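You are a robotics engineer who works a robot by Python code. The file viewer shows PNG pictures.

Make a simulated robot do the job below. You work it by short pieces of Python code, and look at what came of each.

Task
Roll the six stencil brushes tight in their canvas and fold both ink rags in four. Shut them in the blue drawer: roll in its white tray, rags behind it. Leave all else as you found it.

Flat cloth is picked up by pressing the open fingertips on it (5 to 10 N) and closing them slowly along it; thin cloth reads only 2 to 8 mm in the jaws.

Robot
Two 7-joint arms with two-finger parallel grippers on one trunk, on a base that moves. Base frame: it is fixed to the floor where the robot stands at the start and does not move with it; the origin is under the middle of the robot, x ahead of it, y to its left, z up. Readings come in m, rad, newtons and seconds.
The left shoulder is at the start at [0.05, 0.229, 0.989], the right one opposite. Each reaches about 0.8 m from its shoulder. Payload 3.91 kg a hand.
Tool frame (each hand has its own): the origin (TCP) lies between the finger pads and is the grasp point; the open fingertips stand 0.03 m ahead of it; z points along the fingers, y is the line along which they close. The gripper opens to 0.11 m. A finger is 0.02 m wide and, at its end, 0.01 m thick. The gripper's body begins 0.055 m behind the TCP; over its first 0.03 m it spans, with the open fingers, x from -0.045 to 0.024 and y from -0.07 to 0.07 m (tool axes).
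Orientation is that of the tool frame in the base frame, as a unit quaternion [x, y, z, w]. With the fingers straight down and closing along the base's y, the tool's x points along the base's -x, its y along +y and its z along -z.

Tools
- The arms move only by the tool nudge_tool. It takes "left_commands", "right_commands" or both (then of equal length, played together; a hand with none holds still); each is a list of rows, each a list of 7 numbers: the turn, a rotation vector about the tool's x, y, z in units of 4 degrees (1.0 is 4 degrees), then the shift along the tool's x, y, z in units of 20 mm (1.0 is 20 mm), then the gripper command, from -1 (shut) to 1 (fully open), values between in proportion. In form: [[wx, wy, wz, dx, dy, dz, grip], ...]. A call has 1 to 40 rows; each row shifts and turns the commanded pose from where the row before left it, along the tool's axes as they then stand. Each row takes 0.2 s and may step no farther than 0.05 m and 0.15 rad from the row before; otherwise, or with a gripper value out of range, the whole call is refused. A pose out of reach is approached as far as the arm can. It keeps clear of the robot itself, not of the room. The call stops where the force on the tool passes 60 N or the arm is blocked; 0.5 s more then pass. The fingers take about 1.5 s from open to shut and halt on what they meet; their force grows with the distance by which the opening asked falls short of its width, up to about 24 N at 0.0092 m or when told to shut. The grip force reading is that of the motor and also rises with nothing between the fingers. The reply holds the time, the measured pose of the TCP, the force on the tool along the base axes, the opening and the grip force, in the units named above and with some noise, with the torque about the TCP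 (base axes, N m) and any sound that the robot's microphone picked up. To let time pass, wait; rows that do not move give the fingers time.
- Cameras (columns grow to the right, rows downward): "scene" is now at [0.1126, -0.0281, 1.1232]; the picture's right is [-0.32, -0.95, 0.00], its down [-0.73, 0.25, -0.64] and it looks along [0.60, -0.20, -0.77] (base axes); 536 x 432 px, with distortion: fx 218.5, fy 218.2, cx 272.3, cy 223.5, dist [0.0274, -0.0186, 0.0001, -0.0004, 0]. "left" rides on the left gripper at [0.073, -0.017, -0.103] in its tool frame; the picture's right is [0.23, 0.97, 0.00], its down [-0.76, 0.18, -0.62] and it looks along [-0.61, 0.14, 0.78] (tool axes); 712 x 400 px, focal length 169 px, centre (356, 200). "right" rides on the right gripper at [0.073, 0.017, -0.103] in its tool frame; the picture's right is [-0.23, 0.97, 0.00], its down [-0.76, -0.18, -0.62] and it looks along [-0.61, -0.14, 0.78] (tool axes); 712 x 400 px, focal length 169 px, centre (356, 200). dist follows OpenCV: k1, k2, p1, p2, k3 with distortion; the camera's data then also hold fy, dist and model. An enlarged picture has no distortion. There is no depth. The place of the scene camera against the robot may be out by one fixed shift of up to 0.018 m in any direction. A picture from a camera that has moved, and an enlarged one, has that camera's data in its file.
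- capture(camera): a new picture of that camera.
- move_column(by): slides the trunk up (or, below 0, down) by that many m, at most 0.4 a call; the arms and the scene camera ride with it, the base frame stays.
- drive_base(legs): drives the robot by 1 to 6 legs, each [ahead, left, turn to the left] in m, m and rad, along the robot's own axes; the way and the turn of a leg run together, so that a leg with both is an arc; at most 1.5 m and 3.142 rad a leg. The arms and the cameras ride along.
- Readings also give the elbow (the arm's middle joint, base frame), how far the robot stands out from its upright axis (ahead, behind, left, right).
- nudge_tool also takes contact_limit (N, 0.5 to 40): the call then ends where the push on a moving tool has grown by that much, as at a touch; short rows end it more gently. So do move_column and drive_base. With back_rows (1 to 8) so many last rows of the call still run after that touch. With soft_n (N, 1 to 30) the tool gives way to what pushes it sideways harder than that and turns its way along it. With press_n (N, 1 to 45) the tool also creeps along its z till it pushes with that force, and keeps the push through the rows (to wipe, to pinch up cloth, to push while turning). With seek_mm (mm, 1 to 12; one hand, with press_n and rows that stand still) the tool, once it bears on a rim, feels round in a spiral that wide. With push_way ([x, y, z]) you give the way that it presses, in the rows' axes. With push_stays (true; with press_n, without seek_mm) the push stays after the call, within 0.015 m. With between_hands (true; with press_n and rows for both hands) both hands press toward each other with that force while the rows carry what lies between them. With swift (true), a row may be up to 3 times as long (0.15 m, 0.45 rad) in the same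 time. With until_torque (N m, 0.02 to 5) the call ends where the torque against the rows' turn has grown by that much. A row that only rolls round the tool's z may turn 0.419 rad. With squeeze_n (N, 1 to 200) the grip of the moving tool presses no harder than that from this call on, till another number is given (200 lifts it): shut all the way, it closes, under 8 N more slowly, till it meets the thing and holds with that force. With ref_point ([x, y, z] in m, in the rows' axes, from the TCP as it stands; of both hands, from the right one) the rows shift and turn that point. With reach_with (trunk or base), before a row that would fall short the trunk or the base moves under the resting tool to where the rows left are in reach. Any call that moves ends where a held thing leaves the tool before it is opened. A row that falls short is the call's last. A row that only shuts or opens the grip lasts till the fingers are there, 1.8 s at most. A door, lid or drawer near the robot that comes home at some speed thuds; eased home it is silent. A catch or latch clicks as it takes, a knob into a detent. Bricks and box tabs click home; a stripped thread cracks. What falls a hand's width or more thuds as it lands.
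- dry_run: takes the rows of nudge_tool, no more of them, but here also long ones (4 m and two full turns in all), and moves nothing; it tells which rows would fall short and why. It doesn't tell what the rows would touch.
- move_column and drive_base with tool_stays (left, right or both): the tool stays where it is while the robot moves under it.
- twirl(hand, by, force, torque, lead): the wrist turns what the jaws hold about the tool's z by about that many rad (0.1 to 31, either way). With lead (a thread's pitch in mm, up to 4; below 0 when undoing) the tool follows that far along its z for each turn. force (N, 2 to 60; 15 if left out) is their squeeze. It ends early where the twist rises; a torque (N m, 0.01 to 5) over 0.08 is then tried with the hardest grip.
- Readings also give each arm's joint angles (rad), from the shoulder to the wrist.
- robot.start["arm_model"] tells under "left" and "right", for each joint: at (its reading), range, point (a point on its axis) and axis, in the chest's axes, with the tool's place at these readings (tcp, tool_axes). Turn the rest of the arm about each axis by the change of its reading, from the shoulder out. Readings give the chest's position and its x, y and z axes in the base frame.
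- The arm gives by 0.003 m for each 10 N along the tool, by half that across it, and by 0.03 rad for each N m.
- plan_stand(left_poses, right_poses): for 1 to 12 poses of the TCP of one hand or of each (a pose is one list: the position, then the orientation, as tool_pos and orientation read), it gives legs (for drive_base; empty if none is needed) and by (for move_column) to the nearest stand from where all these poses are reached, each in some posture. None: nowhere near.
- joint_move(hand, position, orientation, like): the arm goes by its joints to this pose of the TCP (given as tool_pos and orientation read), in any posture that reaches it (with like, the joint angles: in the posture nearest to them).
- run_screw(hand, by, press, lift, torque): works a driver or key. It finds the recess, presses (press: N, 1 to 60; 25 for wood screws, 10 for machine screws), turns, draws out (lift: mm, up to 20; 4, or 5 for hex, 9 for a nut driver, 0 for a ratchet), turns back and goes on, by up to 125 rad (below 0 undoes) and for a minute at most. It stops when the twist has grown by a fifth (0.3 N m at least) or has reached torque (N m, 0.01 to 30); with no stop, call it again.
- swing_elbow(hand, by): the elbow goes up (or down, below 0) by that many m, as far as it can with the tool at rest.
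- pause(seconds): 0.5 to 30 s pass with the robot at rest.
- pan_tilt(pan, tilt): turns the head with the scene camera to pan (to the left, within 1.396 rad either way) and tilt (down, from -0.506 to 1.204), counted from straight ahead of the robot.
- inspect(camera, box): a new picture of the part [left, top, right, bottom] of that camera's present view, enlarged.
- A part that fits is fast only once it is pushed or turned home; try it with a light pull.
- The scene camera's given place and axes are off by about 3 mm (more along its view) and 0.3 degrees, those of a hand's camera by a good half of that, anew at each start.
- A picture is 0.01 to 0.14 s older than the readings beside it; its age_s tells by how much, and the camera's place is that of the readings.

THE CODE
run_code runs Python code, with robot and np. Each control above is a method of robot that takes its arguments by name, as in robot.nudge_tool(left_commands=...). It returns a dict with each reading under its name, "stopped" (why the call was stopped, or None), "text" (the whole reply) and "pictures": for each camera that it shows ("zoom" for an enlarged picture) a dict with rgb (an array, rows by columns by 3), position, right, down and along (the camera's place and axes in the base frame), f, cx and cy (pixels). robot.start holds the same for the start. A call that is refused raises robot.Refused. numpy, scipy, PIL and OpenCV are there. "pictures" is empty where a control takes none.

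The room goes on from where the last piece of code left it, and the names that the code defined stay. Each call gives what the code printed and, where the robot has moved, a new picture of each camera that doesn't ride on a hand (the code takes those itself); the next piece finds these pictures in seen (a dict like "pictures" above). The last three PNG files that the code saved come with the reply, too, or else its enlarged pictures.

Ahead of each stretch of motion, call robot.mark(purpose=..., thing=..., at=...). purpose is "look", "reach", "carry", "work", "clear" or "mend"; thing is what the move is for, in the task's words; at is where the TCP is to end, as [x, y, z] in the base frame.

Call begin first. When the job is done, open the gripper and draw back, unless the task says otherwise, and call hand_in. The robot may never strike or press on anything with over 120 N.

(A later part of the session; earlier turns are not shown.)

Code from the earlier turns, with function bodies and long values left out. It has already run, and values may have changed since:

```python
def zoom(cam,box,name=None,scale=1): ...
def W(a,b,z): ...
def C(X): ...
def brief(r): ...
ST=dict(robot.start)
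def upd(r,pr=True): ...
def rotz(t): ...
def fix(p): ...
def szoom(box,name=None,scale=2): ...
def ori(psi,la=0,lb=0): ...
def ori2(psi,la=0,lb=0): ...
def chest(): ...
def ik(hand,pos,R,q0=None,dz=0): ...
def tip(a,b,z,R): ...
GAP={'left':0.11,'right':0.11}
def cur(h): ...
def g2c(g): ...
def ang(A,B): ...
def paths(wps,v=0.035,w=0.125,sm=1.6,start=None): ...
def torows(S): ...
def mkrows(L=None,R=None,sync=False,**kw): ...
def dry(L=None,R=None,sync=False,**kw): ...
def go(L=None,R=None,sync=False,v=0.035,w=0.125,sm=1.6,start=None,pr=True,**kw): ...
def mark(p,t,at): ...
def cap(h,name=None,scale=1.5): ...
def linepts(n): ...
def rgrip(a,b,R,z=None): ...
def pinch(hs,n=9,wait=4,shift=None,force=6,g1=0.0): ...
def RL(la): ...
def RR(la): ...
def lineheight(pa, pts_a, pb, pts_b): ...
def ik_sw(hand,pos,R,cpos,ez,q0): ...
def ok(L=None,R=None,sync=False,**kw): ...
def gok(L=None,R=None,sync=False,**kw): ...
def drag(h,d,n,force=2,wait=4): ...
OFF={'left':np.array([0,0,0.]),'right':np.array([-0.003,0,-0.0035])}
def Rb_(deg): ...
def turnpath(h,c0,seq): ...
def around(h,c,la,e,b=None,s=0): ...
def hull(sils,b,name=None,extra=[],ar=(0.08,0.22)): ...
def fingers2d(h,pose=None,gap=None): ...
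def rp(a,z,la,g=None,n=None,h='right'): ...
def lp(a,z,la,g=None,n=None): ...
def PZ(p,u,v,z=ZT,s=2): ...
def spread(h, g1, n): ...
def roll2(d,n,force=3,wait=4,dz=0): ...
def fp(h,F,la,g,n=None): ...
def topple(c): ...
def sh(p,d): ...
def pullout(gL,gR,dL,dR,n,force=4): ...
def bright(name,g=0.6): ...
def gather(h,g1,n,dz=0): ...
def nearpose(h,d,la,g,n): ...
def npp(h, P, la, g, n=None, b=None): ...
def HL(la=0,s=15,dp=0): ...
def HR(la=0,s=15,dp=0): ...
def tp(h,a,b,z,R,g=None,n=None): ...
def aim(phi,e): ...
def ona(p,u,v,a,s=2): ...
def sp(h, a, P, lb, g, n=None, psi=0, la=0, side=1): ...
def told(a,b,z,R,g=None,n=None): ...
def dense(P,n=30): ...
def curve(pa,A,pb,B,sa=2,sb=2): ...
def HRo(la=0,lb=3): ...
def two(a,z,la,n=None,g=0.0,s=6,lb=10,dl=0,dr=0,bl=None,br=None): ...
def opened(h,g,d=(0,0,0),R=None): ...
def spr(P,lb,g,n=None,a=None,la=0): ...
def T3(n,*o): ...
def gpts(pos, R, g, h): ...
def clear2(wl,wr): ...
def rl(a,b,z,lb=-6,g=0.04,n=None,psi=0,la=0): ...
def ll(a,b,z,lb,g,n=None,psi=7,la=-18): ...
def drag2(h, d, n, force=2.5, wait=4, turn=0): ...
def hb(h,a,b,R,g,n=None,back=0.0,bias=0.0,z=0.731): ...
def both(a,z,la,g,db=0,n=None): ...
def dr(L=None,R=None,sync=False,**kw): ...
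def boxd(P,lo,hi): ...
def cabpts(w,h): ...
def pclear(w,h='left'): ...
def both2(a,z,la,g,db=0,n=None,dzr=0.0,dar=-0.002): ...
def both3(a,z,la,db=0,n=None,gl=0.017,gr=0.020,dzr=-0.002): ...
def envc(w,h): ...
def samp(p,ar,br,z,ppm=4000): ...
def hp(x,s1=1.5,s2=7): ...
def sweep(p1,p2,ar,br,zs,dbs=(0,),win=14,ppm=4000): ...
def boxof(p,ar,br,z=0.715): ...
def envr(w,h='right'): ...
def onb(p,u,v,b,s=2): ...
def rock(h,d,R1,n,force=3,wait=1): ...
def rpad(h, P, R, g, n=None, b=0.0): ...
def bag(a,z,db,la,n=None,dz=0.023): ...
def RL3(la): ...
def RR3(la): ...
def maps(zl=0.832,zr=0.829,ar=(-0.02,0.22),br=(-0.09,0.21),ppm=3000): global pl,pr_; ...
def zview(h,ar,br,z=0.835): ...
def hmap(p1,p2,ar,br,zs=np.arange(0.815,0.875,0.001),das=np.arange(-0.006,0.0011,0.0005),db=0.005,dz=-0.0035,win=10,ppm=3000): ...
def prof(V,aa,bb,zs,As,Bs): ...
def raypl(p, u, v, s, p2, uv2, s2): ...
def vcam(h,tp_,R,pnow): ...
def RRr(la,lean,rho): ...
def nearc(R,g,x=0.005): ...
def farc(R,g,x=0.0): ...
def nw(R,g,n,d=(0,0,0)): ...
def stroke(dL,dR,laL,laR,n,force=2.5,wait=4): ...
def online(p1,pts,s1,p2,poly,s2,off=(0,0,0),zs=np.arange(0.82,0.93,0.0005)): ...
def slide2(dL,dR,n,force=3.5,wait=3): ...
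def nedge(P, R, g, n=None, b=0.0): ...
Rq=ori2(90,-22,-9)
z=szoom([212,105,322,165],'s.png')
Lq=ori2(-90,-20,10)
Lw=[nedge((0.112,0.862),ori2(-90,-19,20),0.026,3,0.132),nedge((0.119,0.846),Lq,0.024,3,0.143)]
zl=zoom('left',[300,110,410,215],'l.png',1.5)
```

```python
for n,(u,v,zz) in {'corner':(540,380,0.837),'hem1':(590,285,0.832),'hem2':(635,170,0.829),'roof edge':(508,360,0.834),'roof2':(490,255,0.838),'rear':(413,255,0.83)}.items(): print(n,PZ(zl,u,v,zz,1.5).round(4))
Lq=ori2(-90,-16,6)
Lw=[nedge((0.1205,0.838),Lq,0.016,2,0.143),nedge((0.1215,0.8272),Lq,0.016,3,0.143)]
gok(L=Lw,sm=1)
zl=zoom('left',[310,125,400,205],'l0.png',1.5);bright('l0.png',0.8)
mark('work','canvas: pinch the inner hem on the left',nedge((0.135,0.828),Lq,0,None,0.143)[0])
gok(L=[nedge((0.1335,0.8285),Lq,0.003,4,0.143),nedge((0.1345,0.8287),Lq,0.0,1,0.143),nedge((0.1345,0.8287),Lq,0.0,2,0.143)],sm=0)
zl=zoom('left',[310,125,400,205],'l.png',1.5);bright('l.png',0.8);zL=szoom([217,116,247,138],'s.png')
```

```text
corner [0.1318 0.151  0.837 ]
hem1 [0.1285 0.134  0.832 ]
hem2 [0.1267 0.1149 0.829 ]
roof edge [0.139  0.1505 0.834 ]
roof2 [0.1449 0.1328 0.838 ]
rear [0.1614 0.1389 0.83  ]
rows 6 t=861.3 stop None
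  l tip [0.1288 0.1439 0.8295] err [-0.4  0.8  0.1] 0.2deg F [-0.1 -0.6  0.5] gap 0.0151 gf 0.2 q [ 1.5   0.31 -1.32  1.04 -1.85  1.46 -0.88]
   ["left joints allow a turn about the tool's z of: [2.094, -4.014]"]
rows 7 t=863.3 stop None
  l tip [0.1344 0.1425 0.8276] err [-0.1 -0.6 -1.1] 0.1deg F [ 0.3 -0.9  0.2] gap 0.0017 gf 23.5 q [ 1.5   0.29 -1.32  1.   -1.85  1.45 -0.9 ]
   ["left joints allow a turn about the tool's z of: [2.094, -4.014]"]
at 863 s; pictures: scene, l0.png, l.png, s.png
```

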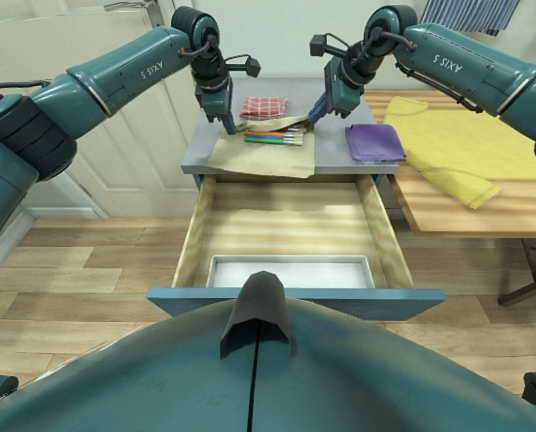

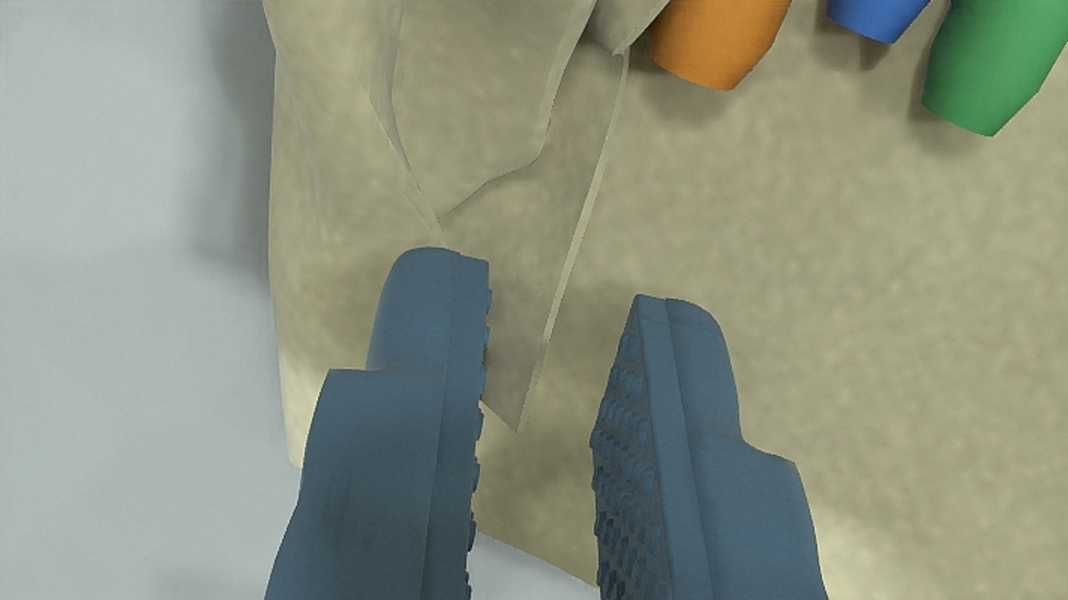

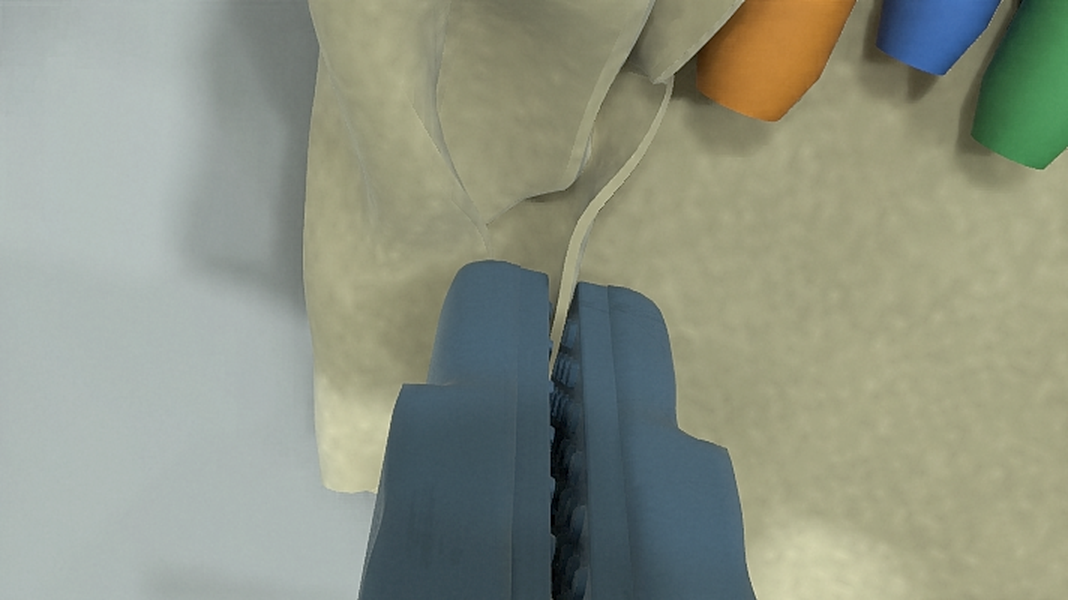

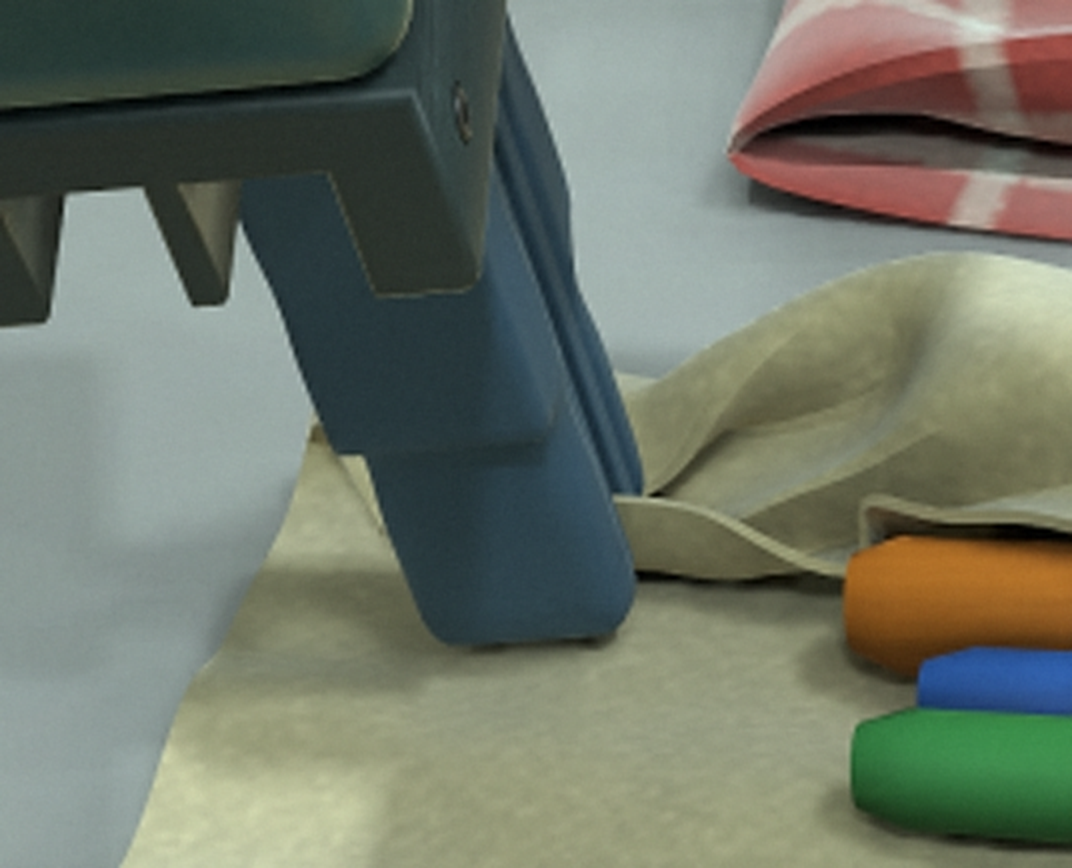

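```python
def RL1(la): return ori2(-90,la,14)
def RR1(la): return ori2(90,la,-14)
mark('work','canvas: lift the inner flap by its corners',tip(0.142,0.16,0.872,RL1(-16)))
Lw=[told(0.132,0.150,0.845,ori2(-90,-16,9),0.0,2),told(0.143,0.160,0.872,RL1(-16),0.0,4)]
Rw=[told(0.135,-0.054,0.859,ori2(90,-22,-21),0.0,2),told(0.146,-0.054,0.862,RR1(-16),0.0,4)]
gok(L=Lw,R=Rw,sync=True,sm=1)
z=szoom([205,95,335,185],'s.png');pl=cap('left','l.png',2);pr_=cap('right','r.png',2)
```

```text
rows 7 t=865.2 stop None
  l tip [0.1435 0.1598 0.8721] err [ 0.6 -0.4  0.1] 0.4deg F [-0.1 -0.8  0. ] gap 0.0017 gf 23.6 q [ 1.54  0.34 -1.23  0.95 -1.74  1.46 -1.03]
  r tip [ 0.1455 -0.0542  0.8618] err [-0.5 -0.2 -0.2] 0.1deg F [-1.1 -0.3  0.6] gap 0.0023 gf 15.2 q [ 1.62  0.31 -1.46  0.93 -1.57  1.33 -0.99]
   ["left joints allow a turn about the tool's z of: [1.92, -4.014]", "right joints allow a turn about the tool's z of: [4.014, -1.92]"]
at 865 s; pictures: scene, s.png, l.png, r.png
```

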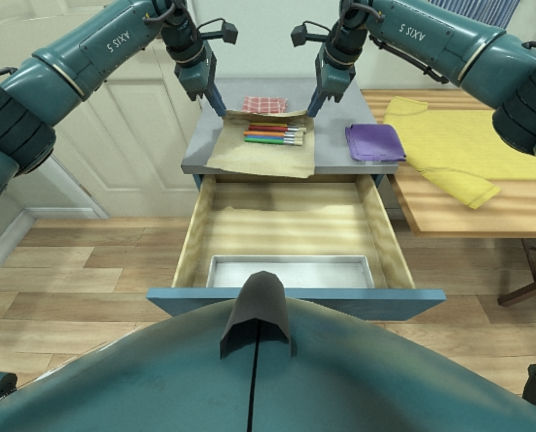

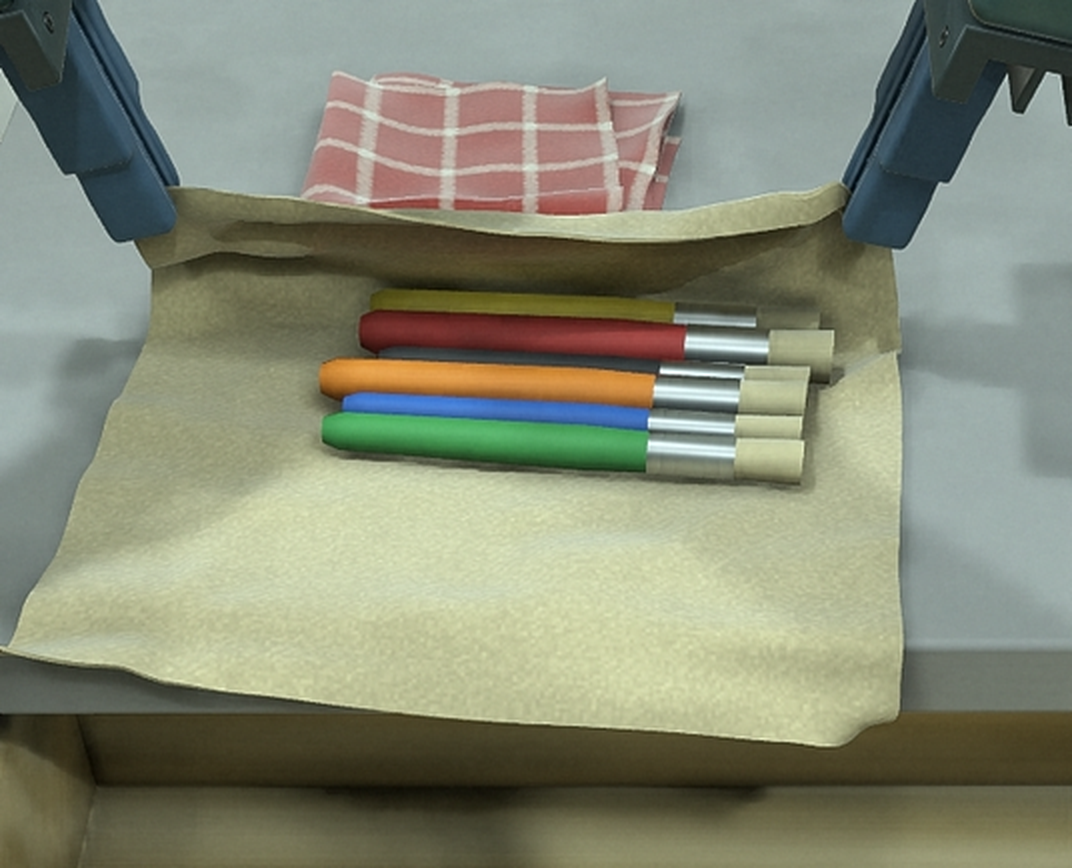

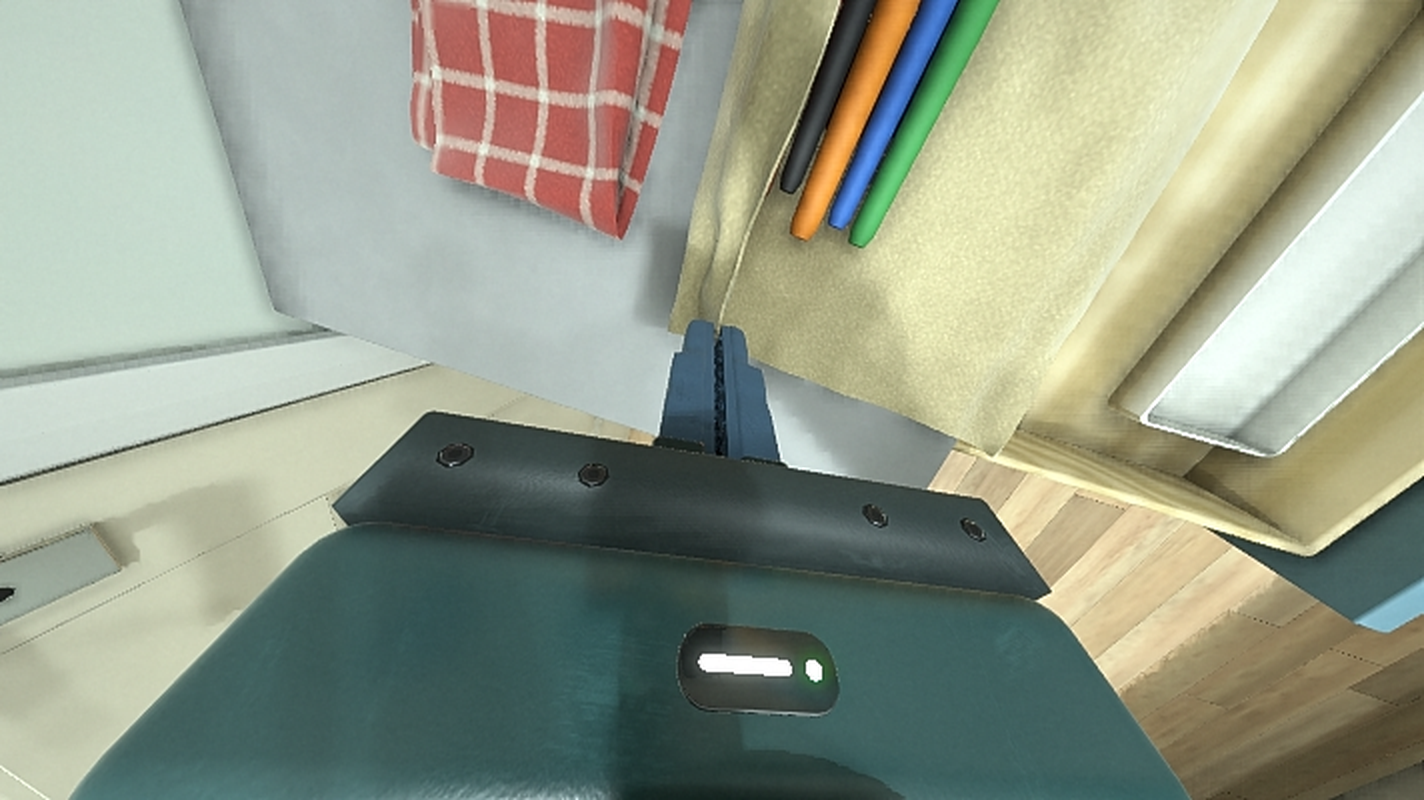

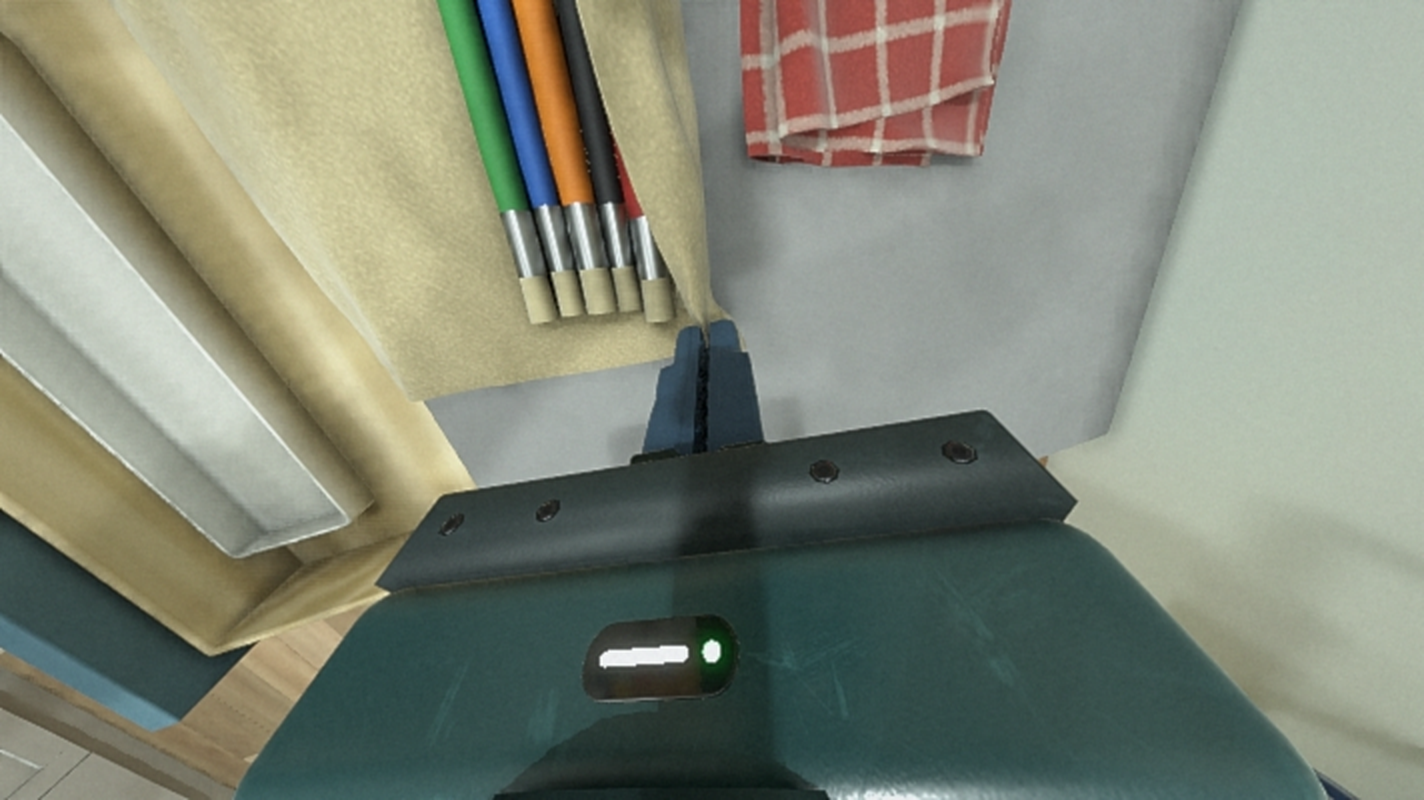

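```python
mark('work','canvas: lift the inner flap to gather the brushes',tip(0.14,0.05,0.895,RL1(-16)))
Lw=[told(0.144,0.161,0.886,RL1(-16),0.0,3),told(0.138,0.162,0.902,RL1(-16),0.0,4)]
Rw=[told(0.150,-0.054,0.873,RR1(-16),0.0,3),told(0.144,-0.054,0.887,RR1(-16),0.0,4)]
gok(L=Lw,R=Rw,sync=True,sm=1)
z=szoom([205,90,335,185],'s.png');zl=zoom('left',[300,0,500,220],'l.png',1.5);zr=zoom('right',[210,0,410,220],'r.png',1.5)
```

```text
rows 8 t=867.2 stop None
  l tip [0.1382 0.1625 0.9028] err [0.3 0.7 0.8] 0.3deg F [ 0.2 -0.9  0.2] gap 0.0017 gf 24.1 q [ 1.58  0.35 -1.21  0.95 -1.72  1.51 -1.03]
  r tip [ 0.1442 -0.054   0.8873] err [0.1 0.  0.3] 0.1deg F [-1.2 -0.2  0.4] gap 0.0023 gf 14.2 q [ 1.66  0.3  -1.45  0.92 -1.55  1.38 -0.99]
   ["left joints allow a turn about the tool's z of: [1.92, -4.014]", "right joints allow a turn about the tool's z of: [4.014, -1.92]"]
at 867 s; pictures: scene, s.png, l.png, r.png
```

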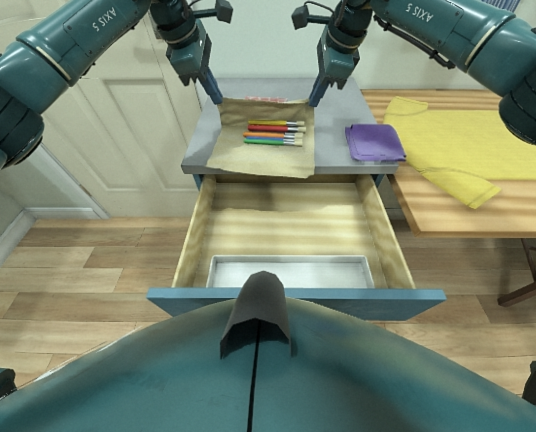

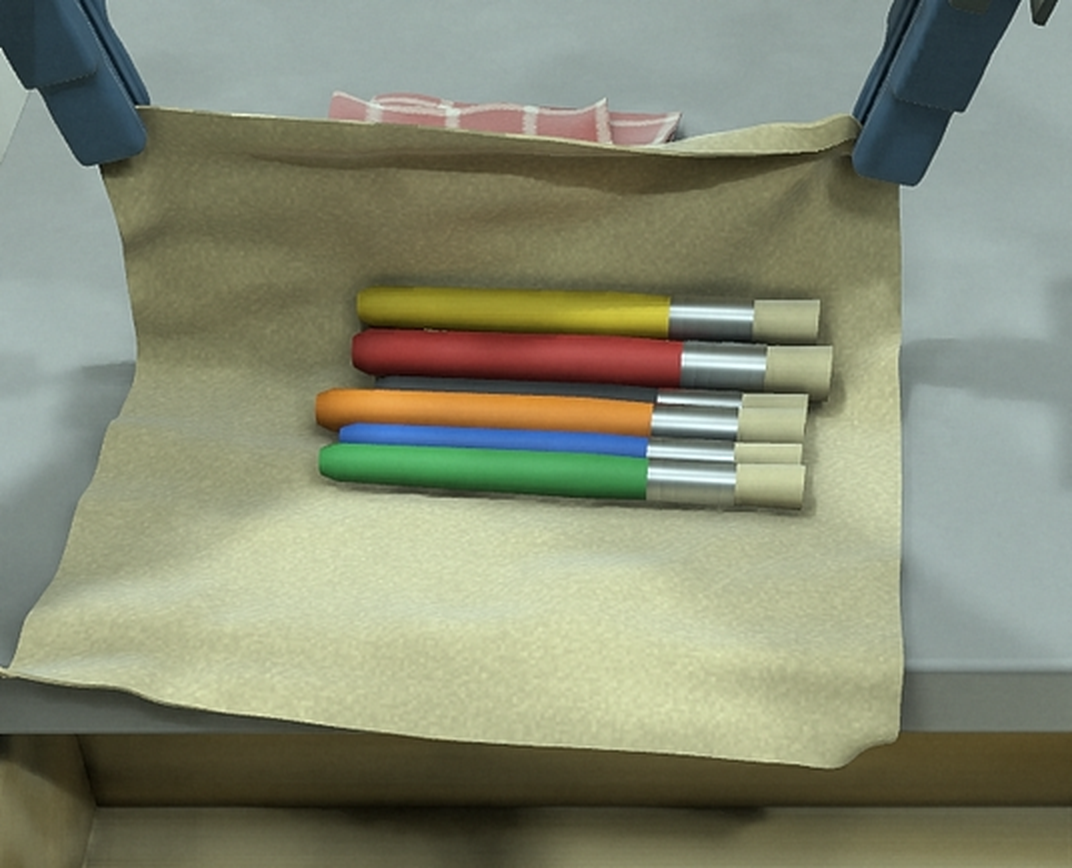

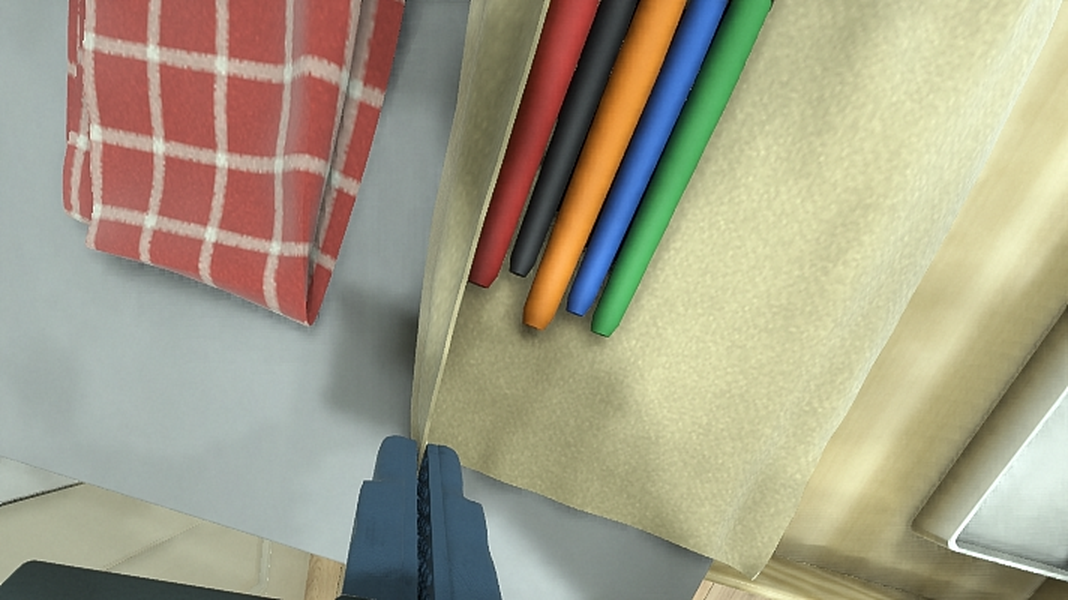

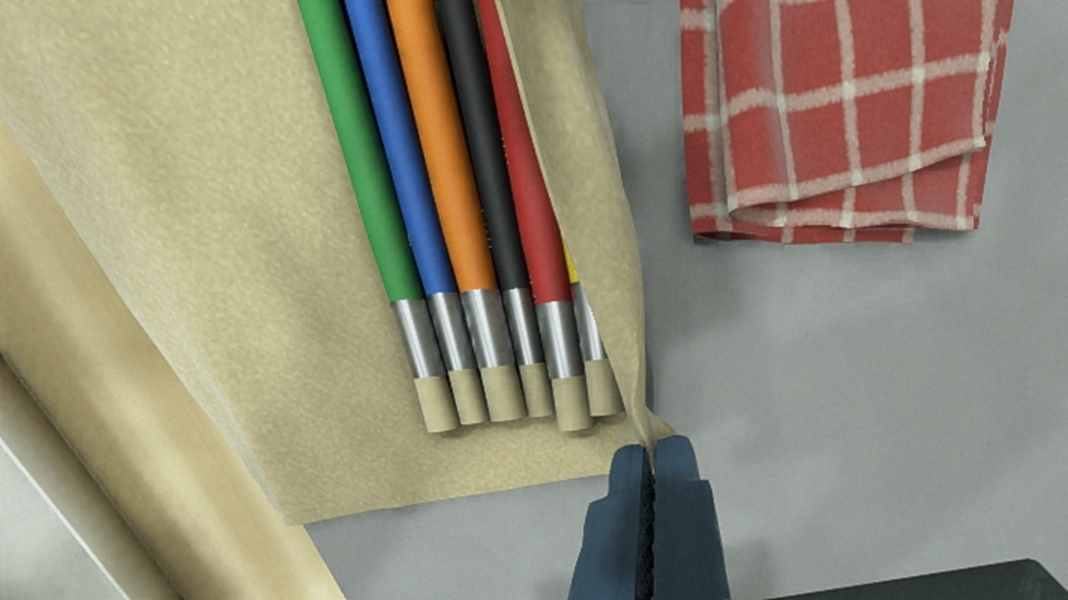

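```python
import inspect as _i, linecache
zs=szoom([205,80,335,185],'s.png');pl=cap('left','l.png');pr_=cap('right','r.png')
for h in('left','right'):
    p,R=cur(h);print(h,C(p+0.03*R[:,2]),GAP[h],ST[h+'_finger_gap'])
print(OFF)
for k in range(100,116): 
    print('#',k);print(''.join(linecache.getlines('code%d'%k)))
```

```text
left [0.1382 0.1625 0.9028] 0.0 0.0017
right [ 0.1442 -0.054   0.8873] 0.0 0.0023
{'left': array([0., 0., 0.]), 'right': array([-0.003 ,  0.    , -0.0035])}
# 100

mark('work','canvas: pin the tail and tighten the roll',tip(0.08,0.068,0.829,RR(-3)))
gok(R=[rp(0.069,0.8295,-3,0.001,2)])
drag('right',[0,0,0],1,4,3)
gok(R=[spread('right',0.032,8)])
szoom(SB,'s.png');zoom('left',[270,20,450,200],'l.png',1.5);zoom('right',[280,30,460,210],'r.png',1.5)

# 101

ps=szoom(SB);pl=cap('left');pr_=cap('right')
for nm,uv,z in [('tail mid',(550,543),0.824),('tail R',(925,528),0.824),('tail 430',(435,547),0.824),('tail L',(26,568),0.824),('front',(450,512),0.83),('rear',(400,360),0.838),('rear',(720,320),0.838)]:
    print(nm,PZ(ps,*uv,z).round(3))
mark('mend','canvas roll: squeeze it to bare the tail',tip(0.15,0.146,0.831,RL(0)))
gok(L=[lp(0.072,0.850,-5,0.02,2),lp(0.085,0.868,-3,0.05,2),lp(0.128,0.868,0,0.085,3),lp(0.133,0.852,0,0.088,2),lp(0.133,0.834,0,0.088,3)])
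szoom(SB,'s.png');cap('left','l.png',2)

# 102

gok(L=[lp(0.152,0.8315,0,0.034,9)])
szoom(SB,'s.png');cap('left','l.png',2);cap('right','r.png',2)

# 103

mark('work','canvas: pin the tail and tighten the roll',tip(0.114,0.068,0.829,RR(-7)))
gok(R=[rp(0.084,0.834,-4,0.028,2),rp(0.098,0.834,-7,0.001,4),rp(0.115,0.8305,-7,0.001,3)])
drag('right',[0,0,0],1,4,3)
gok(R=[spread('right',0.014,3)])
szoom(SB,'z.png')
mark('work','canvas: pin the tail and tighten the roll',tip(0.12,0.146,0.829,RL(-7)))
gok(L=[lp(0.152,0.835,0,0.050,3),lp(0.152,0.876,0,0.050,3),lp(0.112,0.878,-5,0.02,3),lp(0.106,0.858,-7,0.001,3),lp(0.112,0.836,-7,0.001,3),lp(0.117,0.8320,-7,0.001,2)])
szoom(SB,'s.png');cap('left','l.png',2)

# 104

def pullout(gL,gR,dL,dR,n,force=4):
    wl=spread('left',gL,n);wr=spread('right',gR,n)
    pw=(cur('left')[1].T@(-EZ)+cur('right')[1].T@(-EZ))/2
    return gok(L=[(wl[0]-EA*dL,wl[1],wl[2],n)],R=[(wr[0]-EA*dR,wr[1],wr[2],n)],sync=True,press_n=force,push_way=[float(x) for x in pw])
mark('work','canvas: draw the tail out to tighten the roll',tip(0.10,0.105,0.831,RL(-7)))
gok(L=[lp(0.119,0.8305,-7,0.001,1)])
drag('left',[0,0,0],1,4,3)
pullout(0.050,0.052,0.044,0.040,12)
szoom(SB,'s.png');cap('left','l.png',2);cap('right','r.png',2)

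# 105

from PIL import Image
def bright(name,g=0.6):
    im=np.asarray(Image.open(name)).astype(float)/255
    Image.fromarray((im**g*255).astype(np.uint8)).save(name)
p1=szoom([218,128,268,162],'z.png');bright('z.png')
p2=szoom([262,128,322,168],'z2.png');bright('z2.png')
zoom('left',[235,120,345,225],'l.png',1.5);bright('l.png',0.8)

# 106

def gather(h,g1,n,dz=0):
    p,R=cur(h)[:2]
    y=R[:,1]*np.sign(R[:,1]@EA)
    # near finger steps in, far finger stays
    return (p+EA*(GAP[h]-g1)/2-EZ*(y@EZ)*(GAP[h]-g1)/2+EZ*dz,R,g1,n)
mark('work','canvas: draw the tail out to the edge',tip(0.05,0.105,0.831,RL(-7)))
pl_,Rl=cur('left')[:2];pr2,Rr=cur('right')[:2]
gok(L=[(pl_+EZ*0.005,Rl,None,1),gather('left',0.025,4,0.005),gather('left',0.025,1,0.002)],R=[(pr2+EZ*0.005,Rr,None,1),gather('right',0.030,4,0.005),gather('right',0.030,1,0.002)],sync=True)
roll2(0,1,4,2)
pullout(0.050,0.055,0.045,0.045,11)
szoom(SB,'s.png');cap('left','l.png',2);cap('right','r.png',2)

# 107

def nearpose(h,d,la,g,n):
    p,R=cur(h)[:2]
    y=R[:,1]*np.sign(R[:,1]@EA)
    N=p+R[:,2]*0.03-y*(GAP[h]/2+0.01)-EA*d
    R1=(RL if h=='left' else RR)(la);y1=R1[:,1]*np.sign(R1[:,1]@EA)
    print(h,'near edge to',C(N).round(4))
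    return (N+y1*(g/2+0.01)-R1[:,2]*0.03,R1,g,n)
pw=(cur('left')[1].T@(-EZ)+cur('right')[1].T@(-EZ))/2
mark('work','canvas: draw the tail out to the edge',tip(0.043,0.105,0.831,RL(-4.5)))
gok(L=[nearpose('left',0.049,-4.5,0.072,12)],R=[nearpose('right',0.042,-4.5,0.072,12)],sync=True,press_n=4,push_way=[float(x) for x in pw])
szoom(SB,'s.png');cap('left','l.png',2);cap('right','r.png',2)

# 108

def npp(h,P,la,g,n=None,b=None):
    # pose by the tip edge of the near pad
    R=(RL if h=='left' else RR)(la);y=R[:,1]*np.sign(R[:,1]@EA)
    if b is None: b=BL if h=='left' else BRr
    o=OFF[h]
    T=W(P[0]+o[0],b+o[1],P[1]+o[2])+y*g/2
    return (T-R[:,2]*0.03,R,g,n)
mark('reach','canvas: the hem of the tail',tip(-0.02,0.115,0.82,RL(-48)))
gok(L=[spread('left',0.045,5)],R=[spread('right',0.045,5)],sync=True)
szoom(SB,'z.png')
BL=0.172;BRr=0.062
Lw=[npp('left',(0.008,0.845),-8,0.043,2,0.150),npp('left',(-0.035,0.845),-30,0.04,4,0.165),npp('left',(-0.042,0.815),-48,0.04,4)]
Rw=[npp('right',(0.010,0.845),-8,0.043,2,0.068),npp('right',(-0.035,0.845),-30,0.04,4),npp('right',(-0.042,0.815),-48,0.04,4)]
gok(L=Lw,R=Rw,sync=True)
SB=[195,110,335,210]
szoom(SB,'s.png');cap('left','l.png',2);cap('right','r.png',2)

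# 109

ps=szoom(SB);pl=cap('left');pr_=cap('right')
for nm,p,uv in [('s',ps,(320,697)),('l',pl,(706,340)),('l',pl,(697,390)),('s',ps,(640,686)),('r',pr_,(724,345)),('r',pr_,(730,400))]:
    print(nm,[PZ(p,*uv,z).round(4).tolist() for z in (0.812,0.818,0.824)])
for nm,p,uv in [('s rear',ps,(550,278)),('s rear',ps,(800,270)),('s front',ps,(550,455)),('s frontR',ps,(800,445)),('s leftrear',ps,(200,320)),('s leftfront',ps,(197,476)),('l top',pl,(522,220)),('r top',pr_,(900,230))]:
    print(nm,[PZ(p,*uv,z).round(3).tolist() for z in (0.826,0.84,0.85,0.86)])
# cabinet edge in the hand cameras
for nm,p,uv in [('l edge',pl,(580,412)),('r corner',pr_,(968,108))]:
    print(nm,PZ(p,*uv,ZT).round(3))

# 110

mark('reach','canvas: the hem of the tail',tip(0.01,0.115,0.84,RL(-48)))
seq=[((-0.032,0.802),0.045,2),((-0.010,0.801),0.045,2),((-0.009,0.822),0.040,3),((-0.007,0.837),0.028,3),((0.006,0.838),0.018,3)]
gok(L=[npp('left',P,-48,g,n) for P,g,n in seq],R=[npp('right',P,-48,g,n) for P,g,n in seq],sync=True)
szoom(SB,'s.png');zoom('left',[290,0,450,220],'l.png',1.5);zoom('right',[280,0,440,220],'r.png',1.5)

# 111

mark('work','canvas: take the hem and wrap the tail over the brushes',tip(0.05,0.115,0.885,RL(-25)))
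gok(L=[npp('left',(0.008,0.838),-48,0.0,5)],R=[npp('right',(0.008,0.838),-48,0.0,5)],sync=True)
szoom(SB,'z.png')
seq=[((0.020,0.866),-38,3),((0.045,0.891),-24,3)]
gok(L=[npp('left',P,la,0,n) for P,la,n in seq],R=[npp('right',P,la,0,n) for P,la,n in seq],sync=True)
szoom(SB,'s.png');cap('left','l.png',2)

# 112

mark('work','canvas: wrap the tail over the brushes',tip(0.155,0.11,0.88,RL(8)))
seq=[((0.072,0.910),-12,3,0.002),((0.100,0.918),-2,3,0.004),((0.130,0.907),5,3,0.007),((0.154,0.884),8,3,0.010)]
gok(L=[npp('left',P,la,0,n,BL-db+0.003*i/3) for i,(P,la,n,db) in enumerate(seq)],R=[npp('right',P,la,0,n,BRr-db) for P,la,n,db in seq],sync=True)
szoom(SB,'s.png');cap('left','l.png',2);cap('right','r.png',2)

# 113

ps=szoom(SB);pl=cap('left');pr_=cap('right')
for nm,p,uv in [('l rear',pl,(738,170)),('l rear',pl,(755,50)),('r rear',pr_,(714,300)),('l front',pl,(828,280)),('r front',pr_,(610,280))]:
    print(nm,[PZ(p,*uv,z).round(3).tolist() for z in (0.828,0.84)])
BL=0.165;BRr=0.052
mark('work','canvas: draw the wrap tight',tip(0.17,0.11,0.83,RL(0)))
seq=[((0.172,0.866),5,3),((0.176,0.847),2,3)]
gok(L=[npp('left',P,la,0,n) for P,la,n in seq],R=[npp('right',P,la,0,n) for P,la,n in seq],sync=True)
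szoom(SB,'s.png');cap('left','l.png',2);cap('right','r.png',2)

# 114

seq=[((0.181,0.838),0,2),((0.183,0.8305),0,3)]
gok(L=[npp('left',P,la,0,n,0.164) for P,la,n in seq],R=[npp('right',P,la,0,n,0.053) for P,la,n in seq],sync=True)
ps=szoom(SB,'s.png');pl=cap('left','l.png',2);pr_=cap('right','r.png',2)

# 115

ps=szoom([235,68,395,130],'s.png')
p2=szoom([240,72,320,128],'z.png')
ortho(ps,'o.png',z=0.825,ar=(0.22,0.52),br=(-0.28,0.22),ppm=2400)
at 867 s; pictures: s.png, l.png, r.png
```

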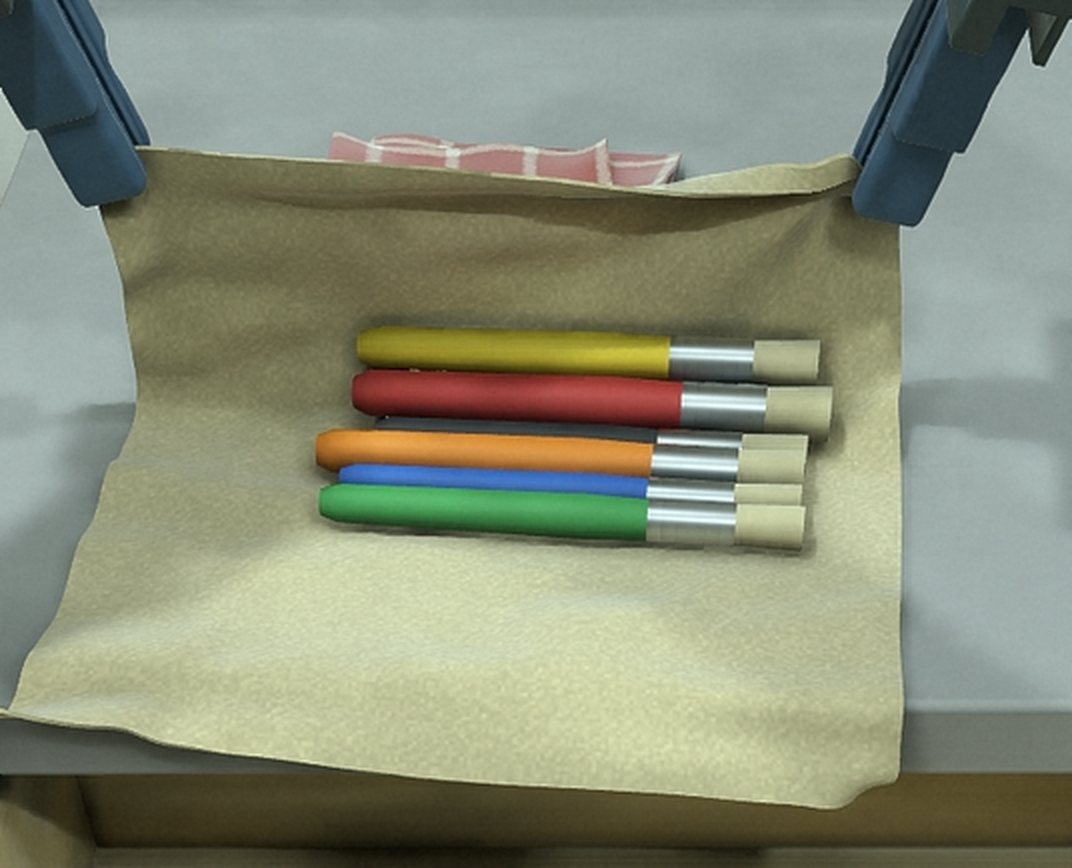

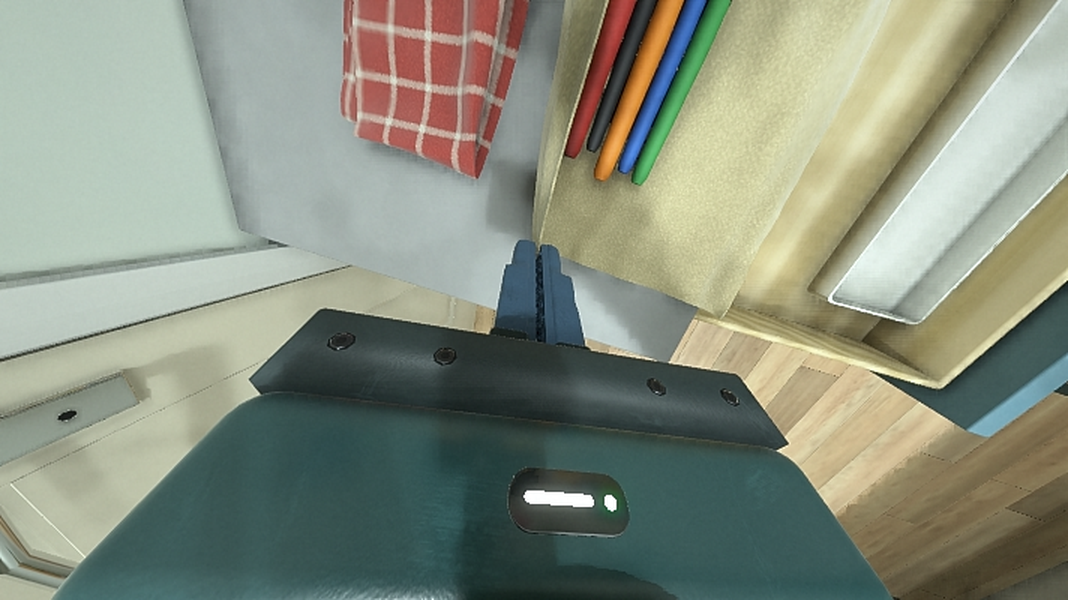

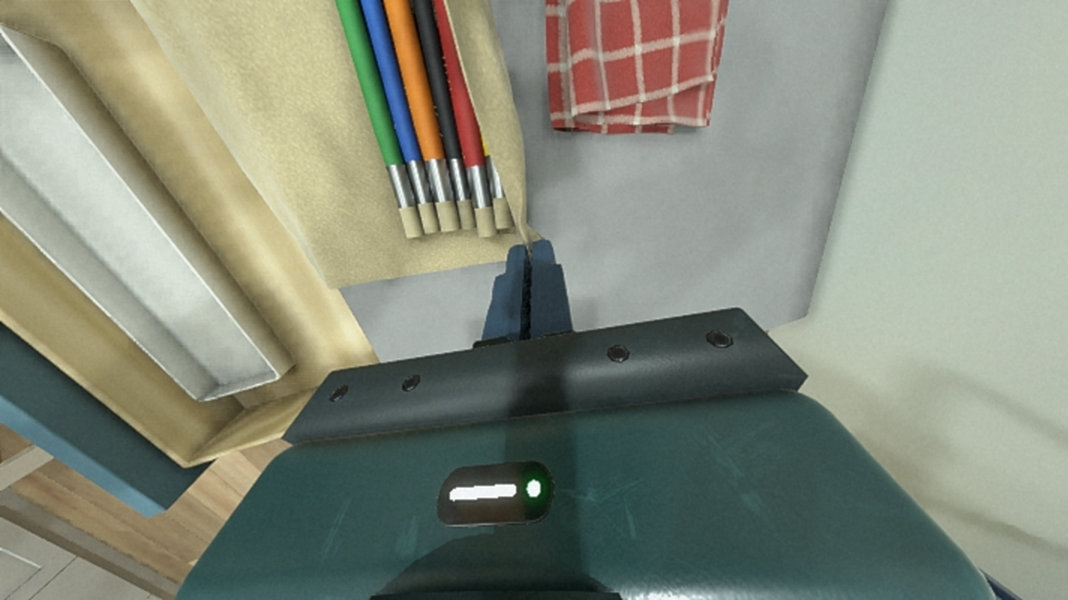

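```python
mark('work','canvas: fold the inner flap over the brushes',tip(0.125,0.055,0.94,RL1(-16)))
gok(L=[told(0.128,0.1625,0.918,RL1(-16),0.0,5)],R=[told(0.132,-0.054,0.904,RR1(-16),0.0,5)],sync=True)
zs=szoom([205,70,335,175],'s.png');pl=zoom('left',[300,0,480,180],'l.png',1.0);pr_=zoom('right',[210,0,390,180],'r.png',1.0)
```

```text
rows 7 t=868.9 stop None
  l tip [0.1276 0.1626 0.9173] err [-0.3  0.2 -0.7] 0.4deg F [ 0.3 -0.7  0.1] gap 0.0017 gf 23.8 q [ 1.6   0.37 -1.2   1.01 -1.71  1.54 -0.99]
  r tip [ 0.1324 -0.0533  0.9036] err [ 0.5  0.7 -0.4] 0.3deg F [-1.1 -0.   0.2] gap 0.0023 gf 14.4 q [ 1.69  0.33 -1.44  0.97 -1.54  1.41 -0.95]
   ["left joints allow a turn about the tool's z of: [1.92, -4.014]", "right joints allow a turn about the tool's z of: [3.84, -1.92]"]
at 869 s; pictures: scene, s.png, l.png, r.png
```

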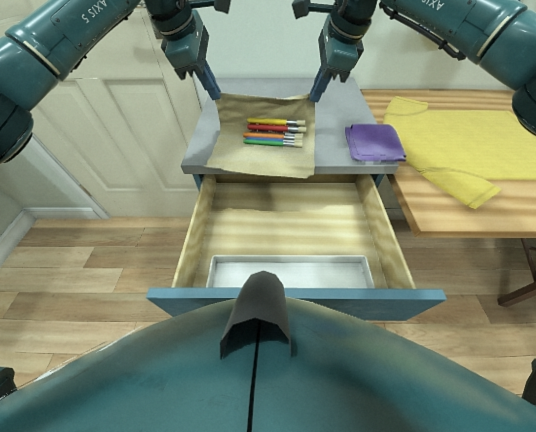

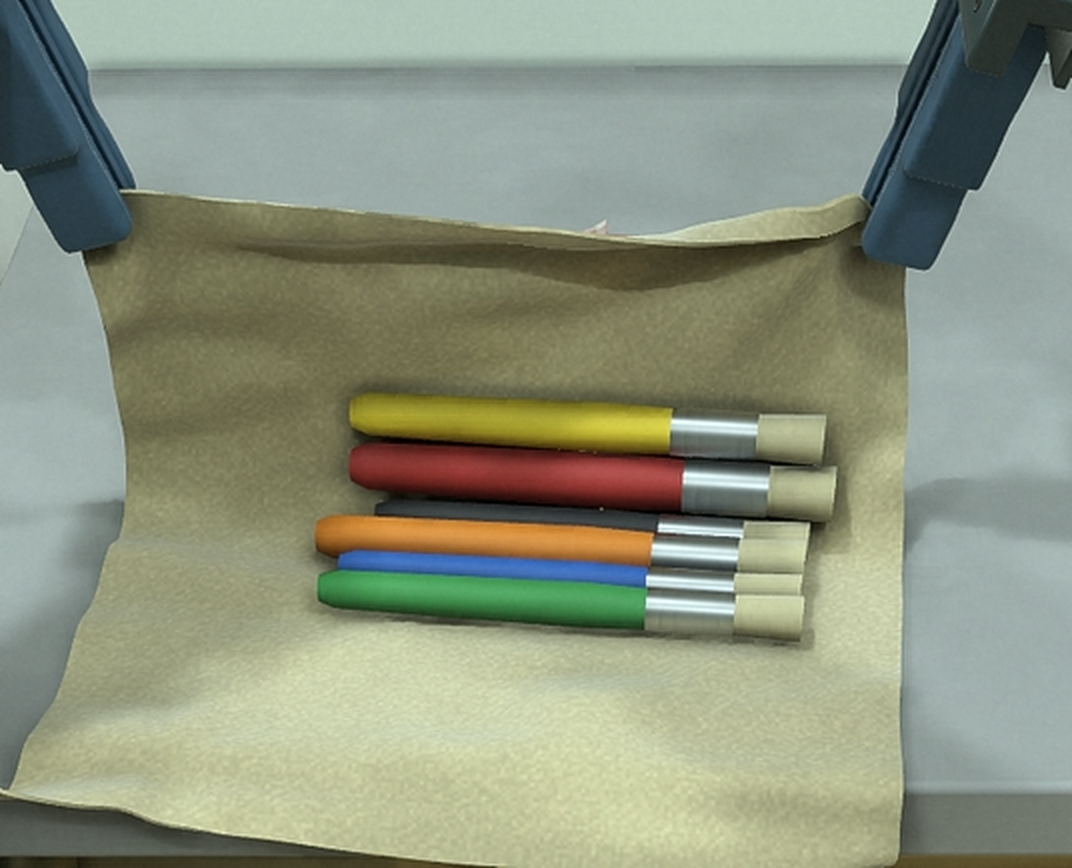

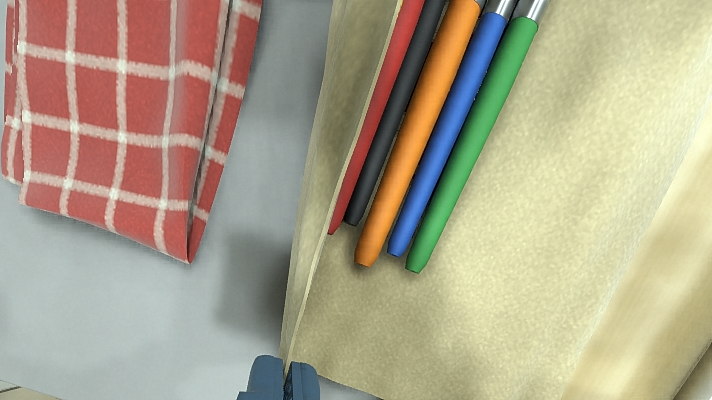

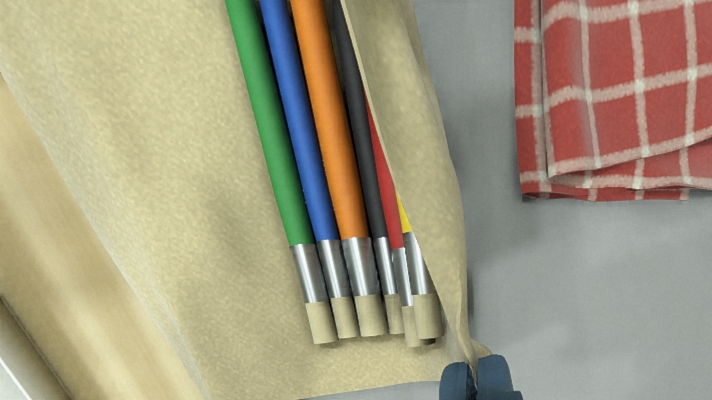

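```python
gok(L=[told(0.106,0.1625,0.926,RL1(-14),0.0,5)],R=[told(0.109,-0.054,0.913,RR1(-14),0.0,5)],sync=True)
zs=szoom([205,70,335,185],'s.png');pl=zoom('left',[300,0,480,180],'l.png',1.0);pr_=zoom('right',[210,0,390,180],'r.png',1.0)
```

```text
rows 7 t=870.6 stop None
  l tip [0.1059 0.1626 0.9263] err [-0.3  0.   0.3] 0.5deg F [ 0.2 -0.8  0.1] gap 0.0017 gf 23.8 q [ 1.61  0.41 -1.19  1.12 -1.69  1.59 -0.92]
  r tip [ 0.1087 -0.0542  0.9134] err [-0.4 -0.2  0.4] 0.3deg F [-1.  -0.1  0.3] gap 0.0023 gf 14.3 q [ 1.7   0.38 -1.43  1.09 -1.52  1.45 -0.88]
   ["left joints allow a turn about the tool's z of: [2.094, -3.84]", "right joints allow a turn about the tool's z of: [3.84, -2.094]"]
at 871 s; pictures: scene, s.png, l.png, r.png
```

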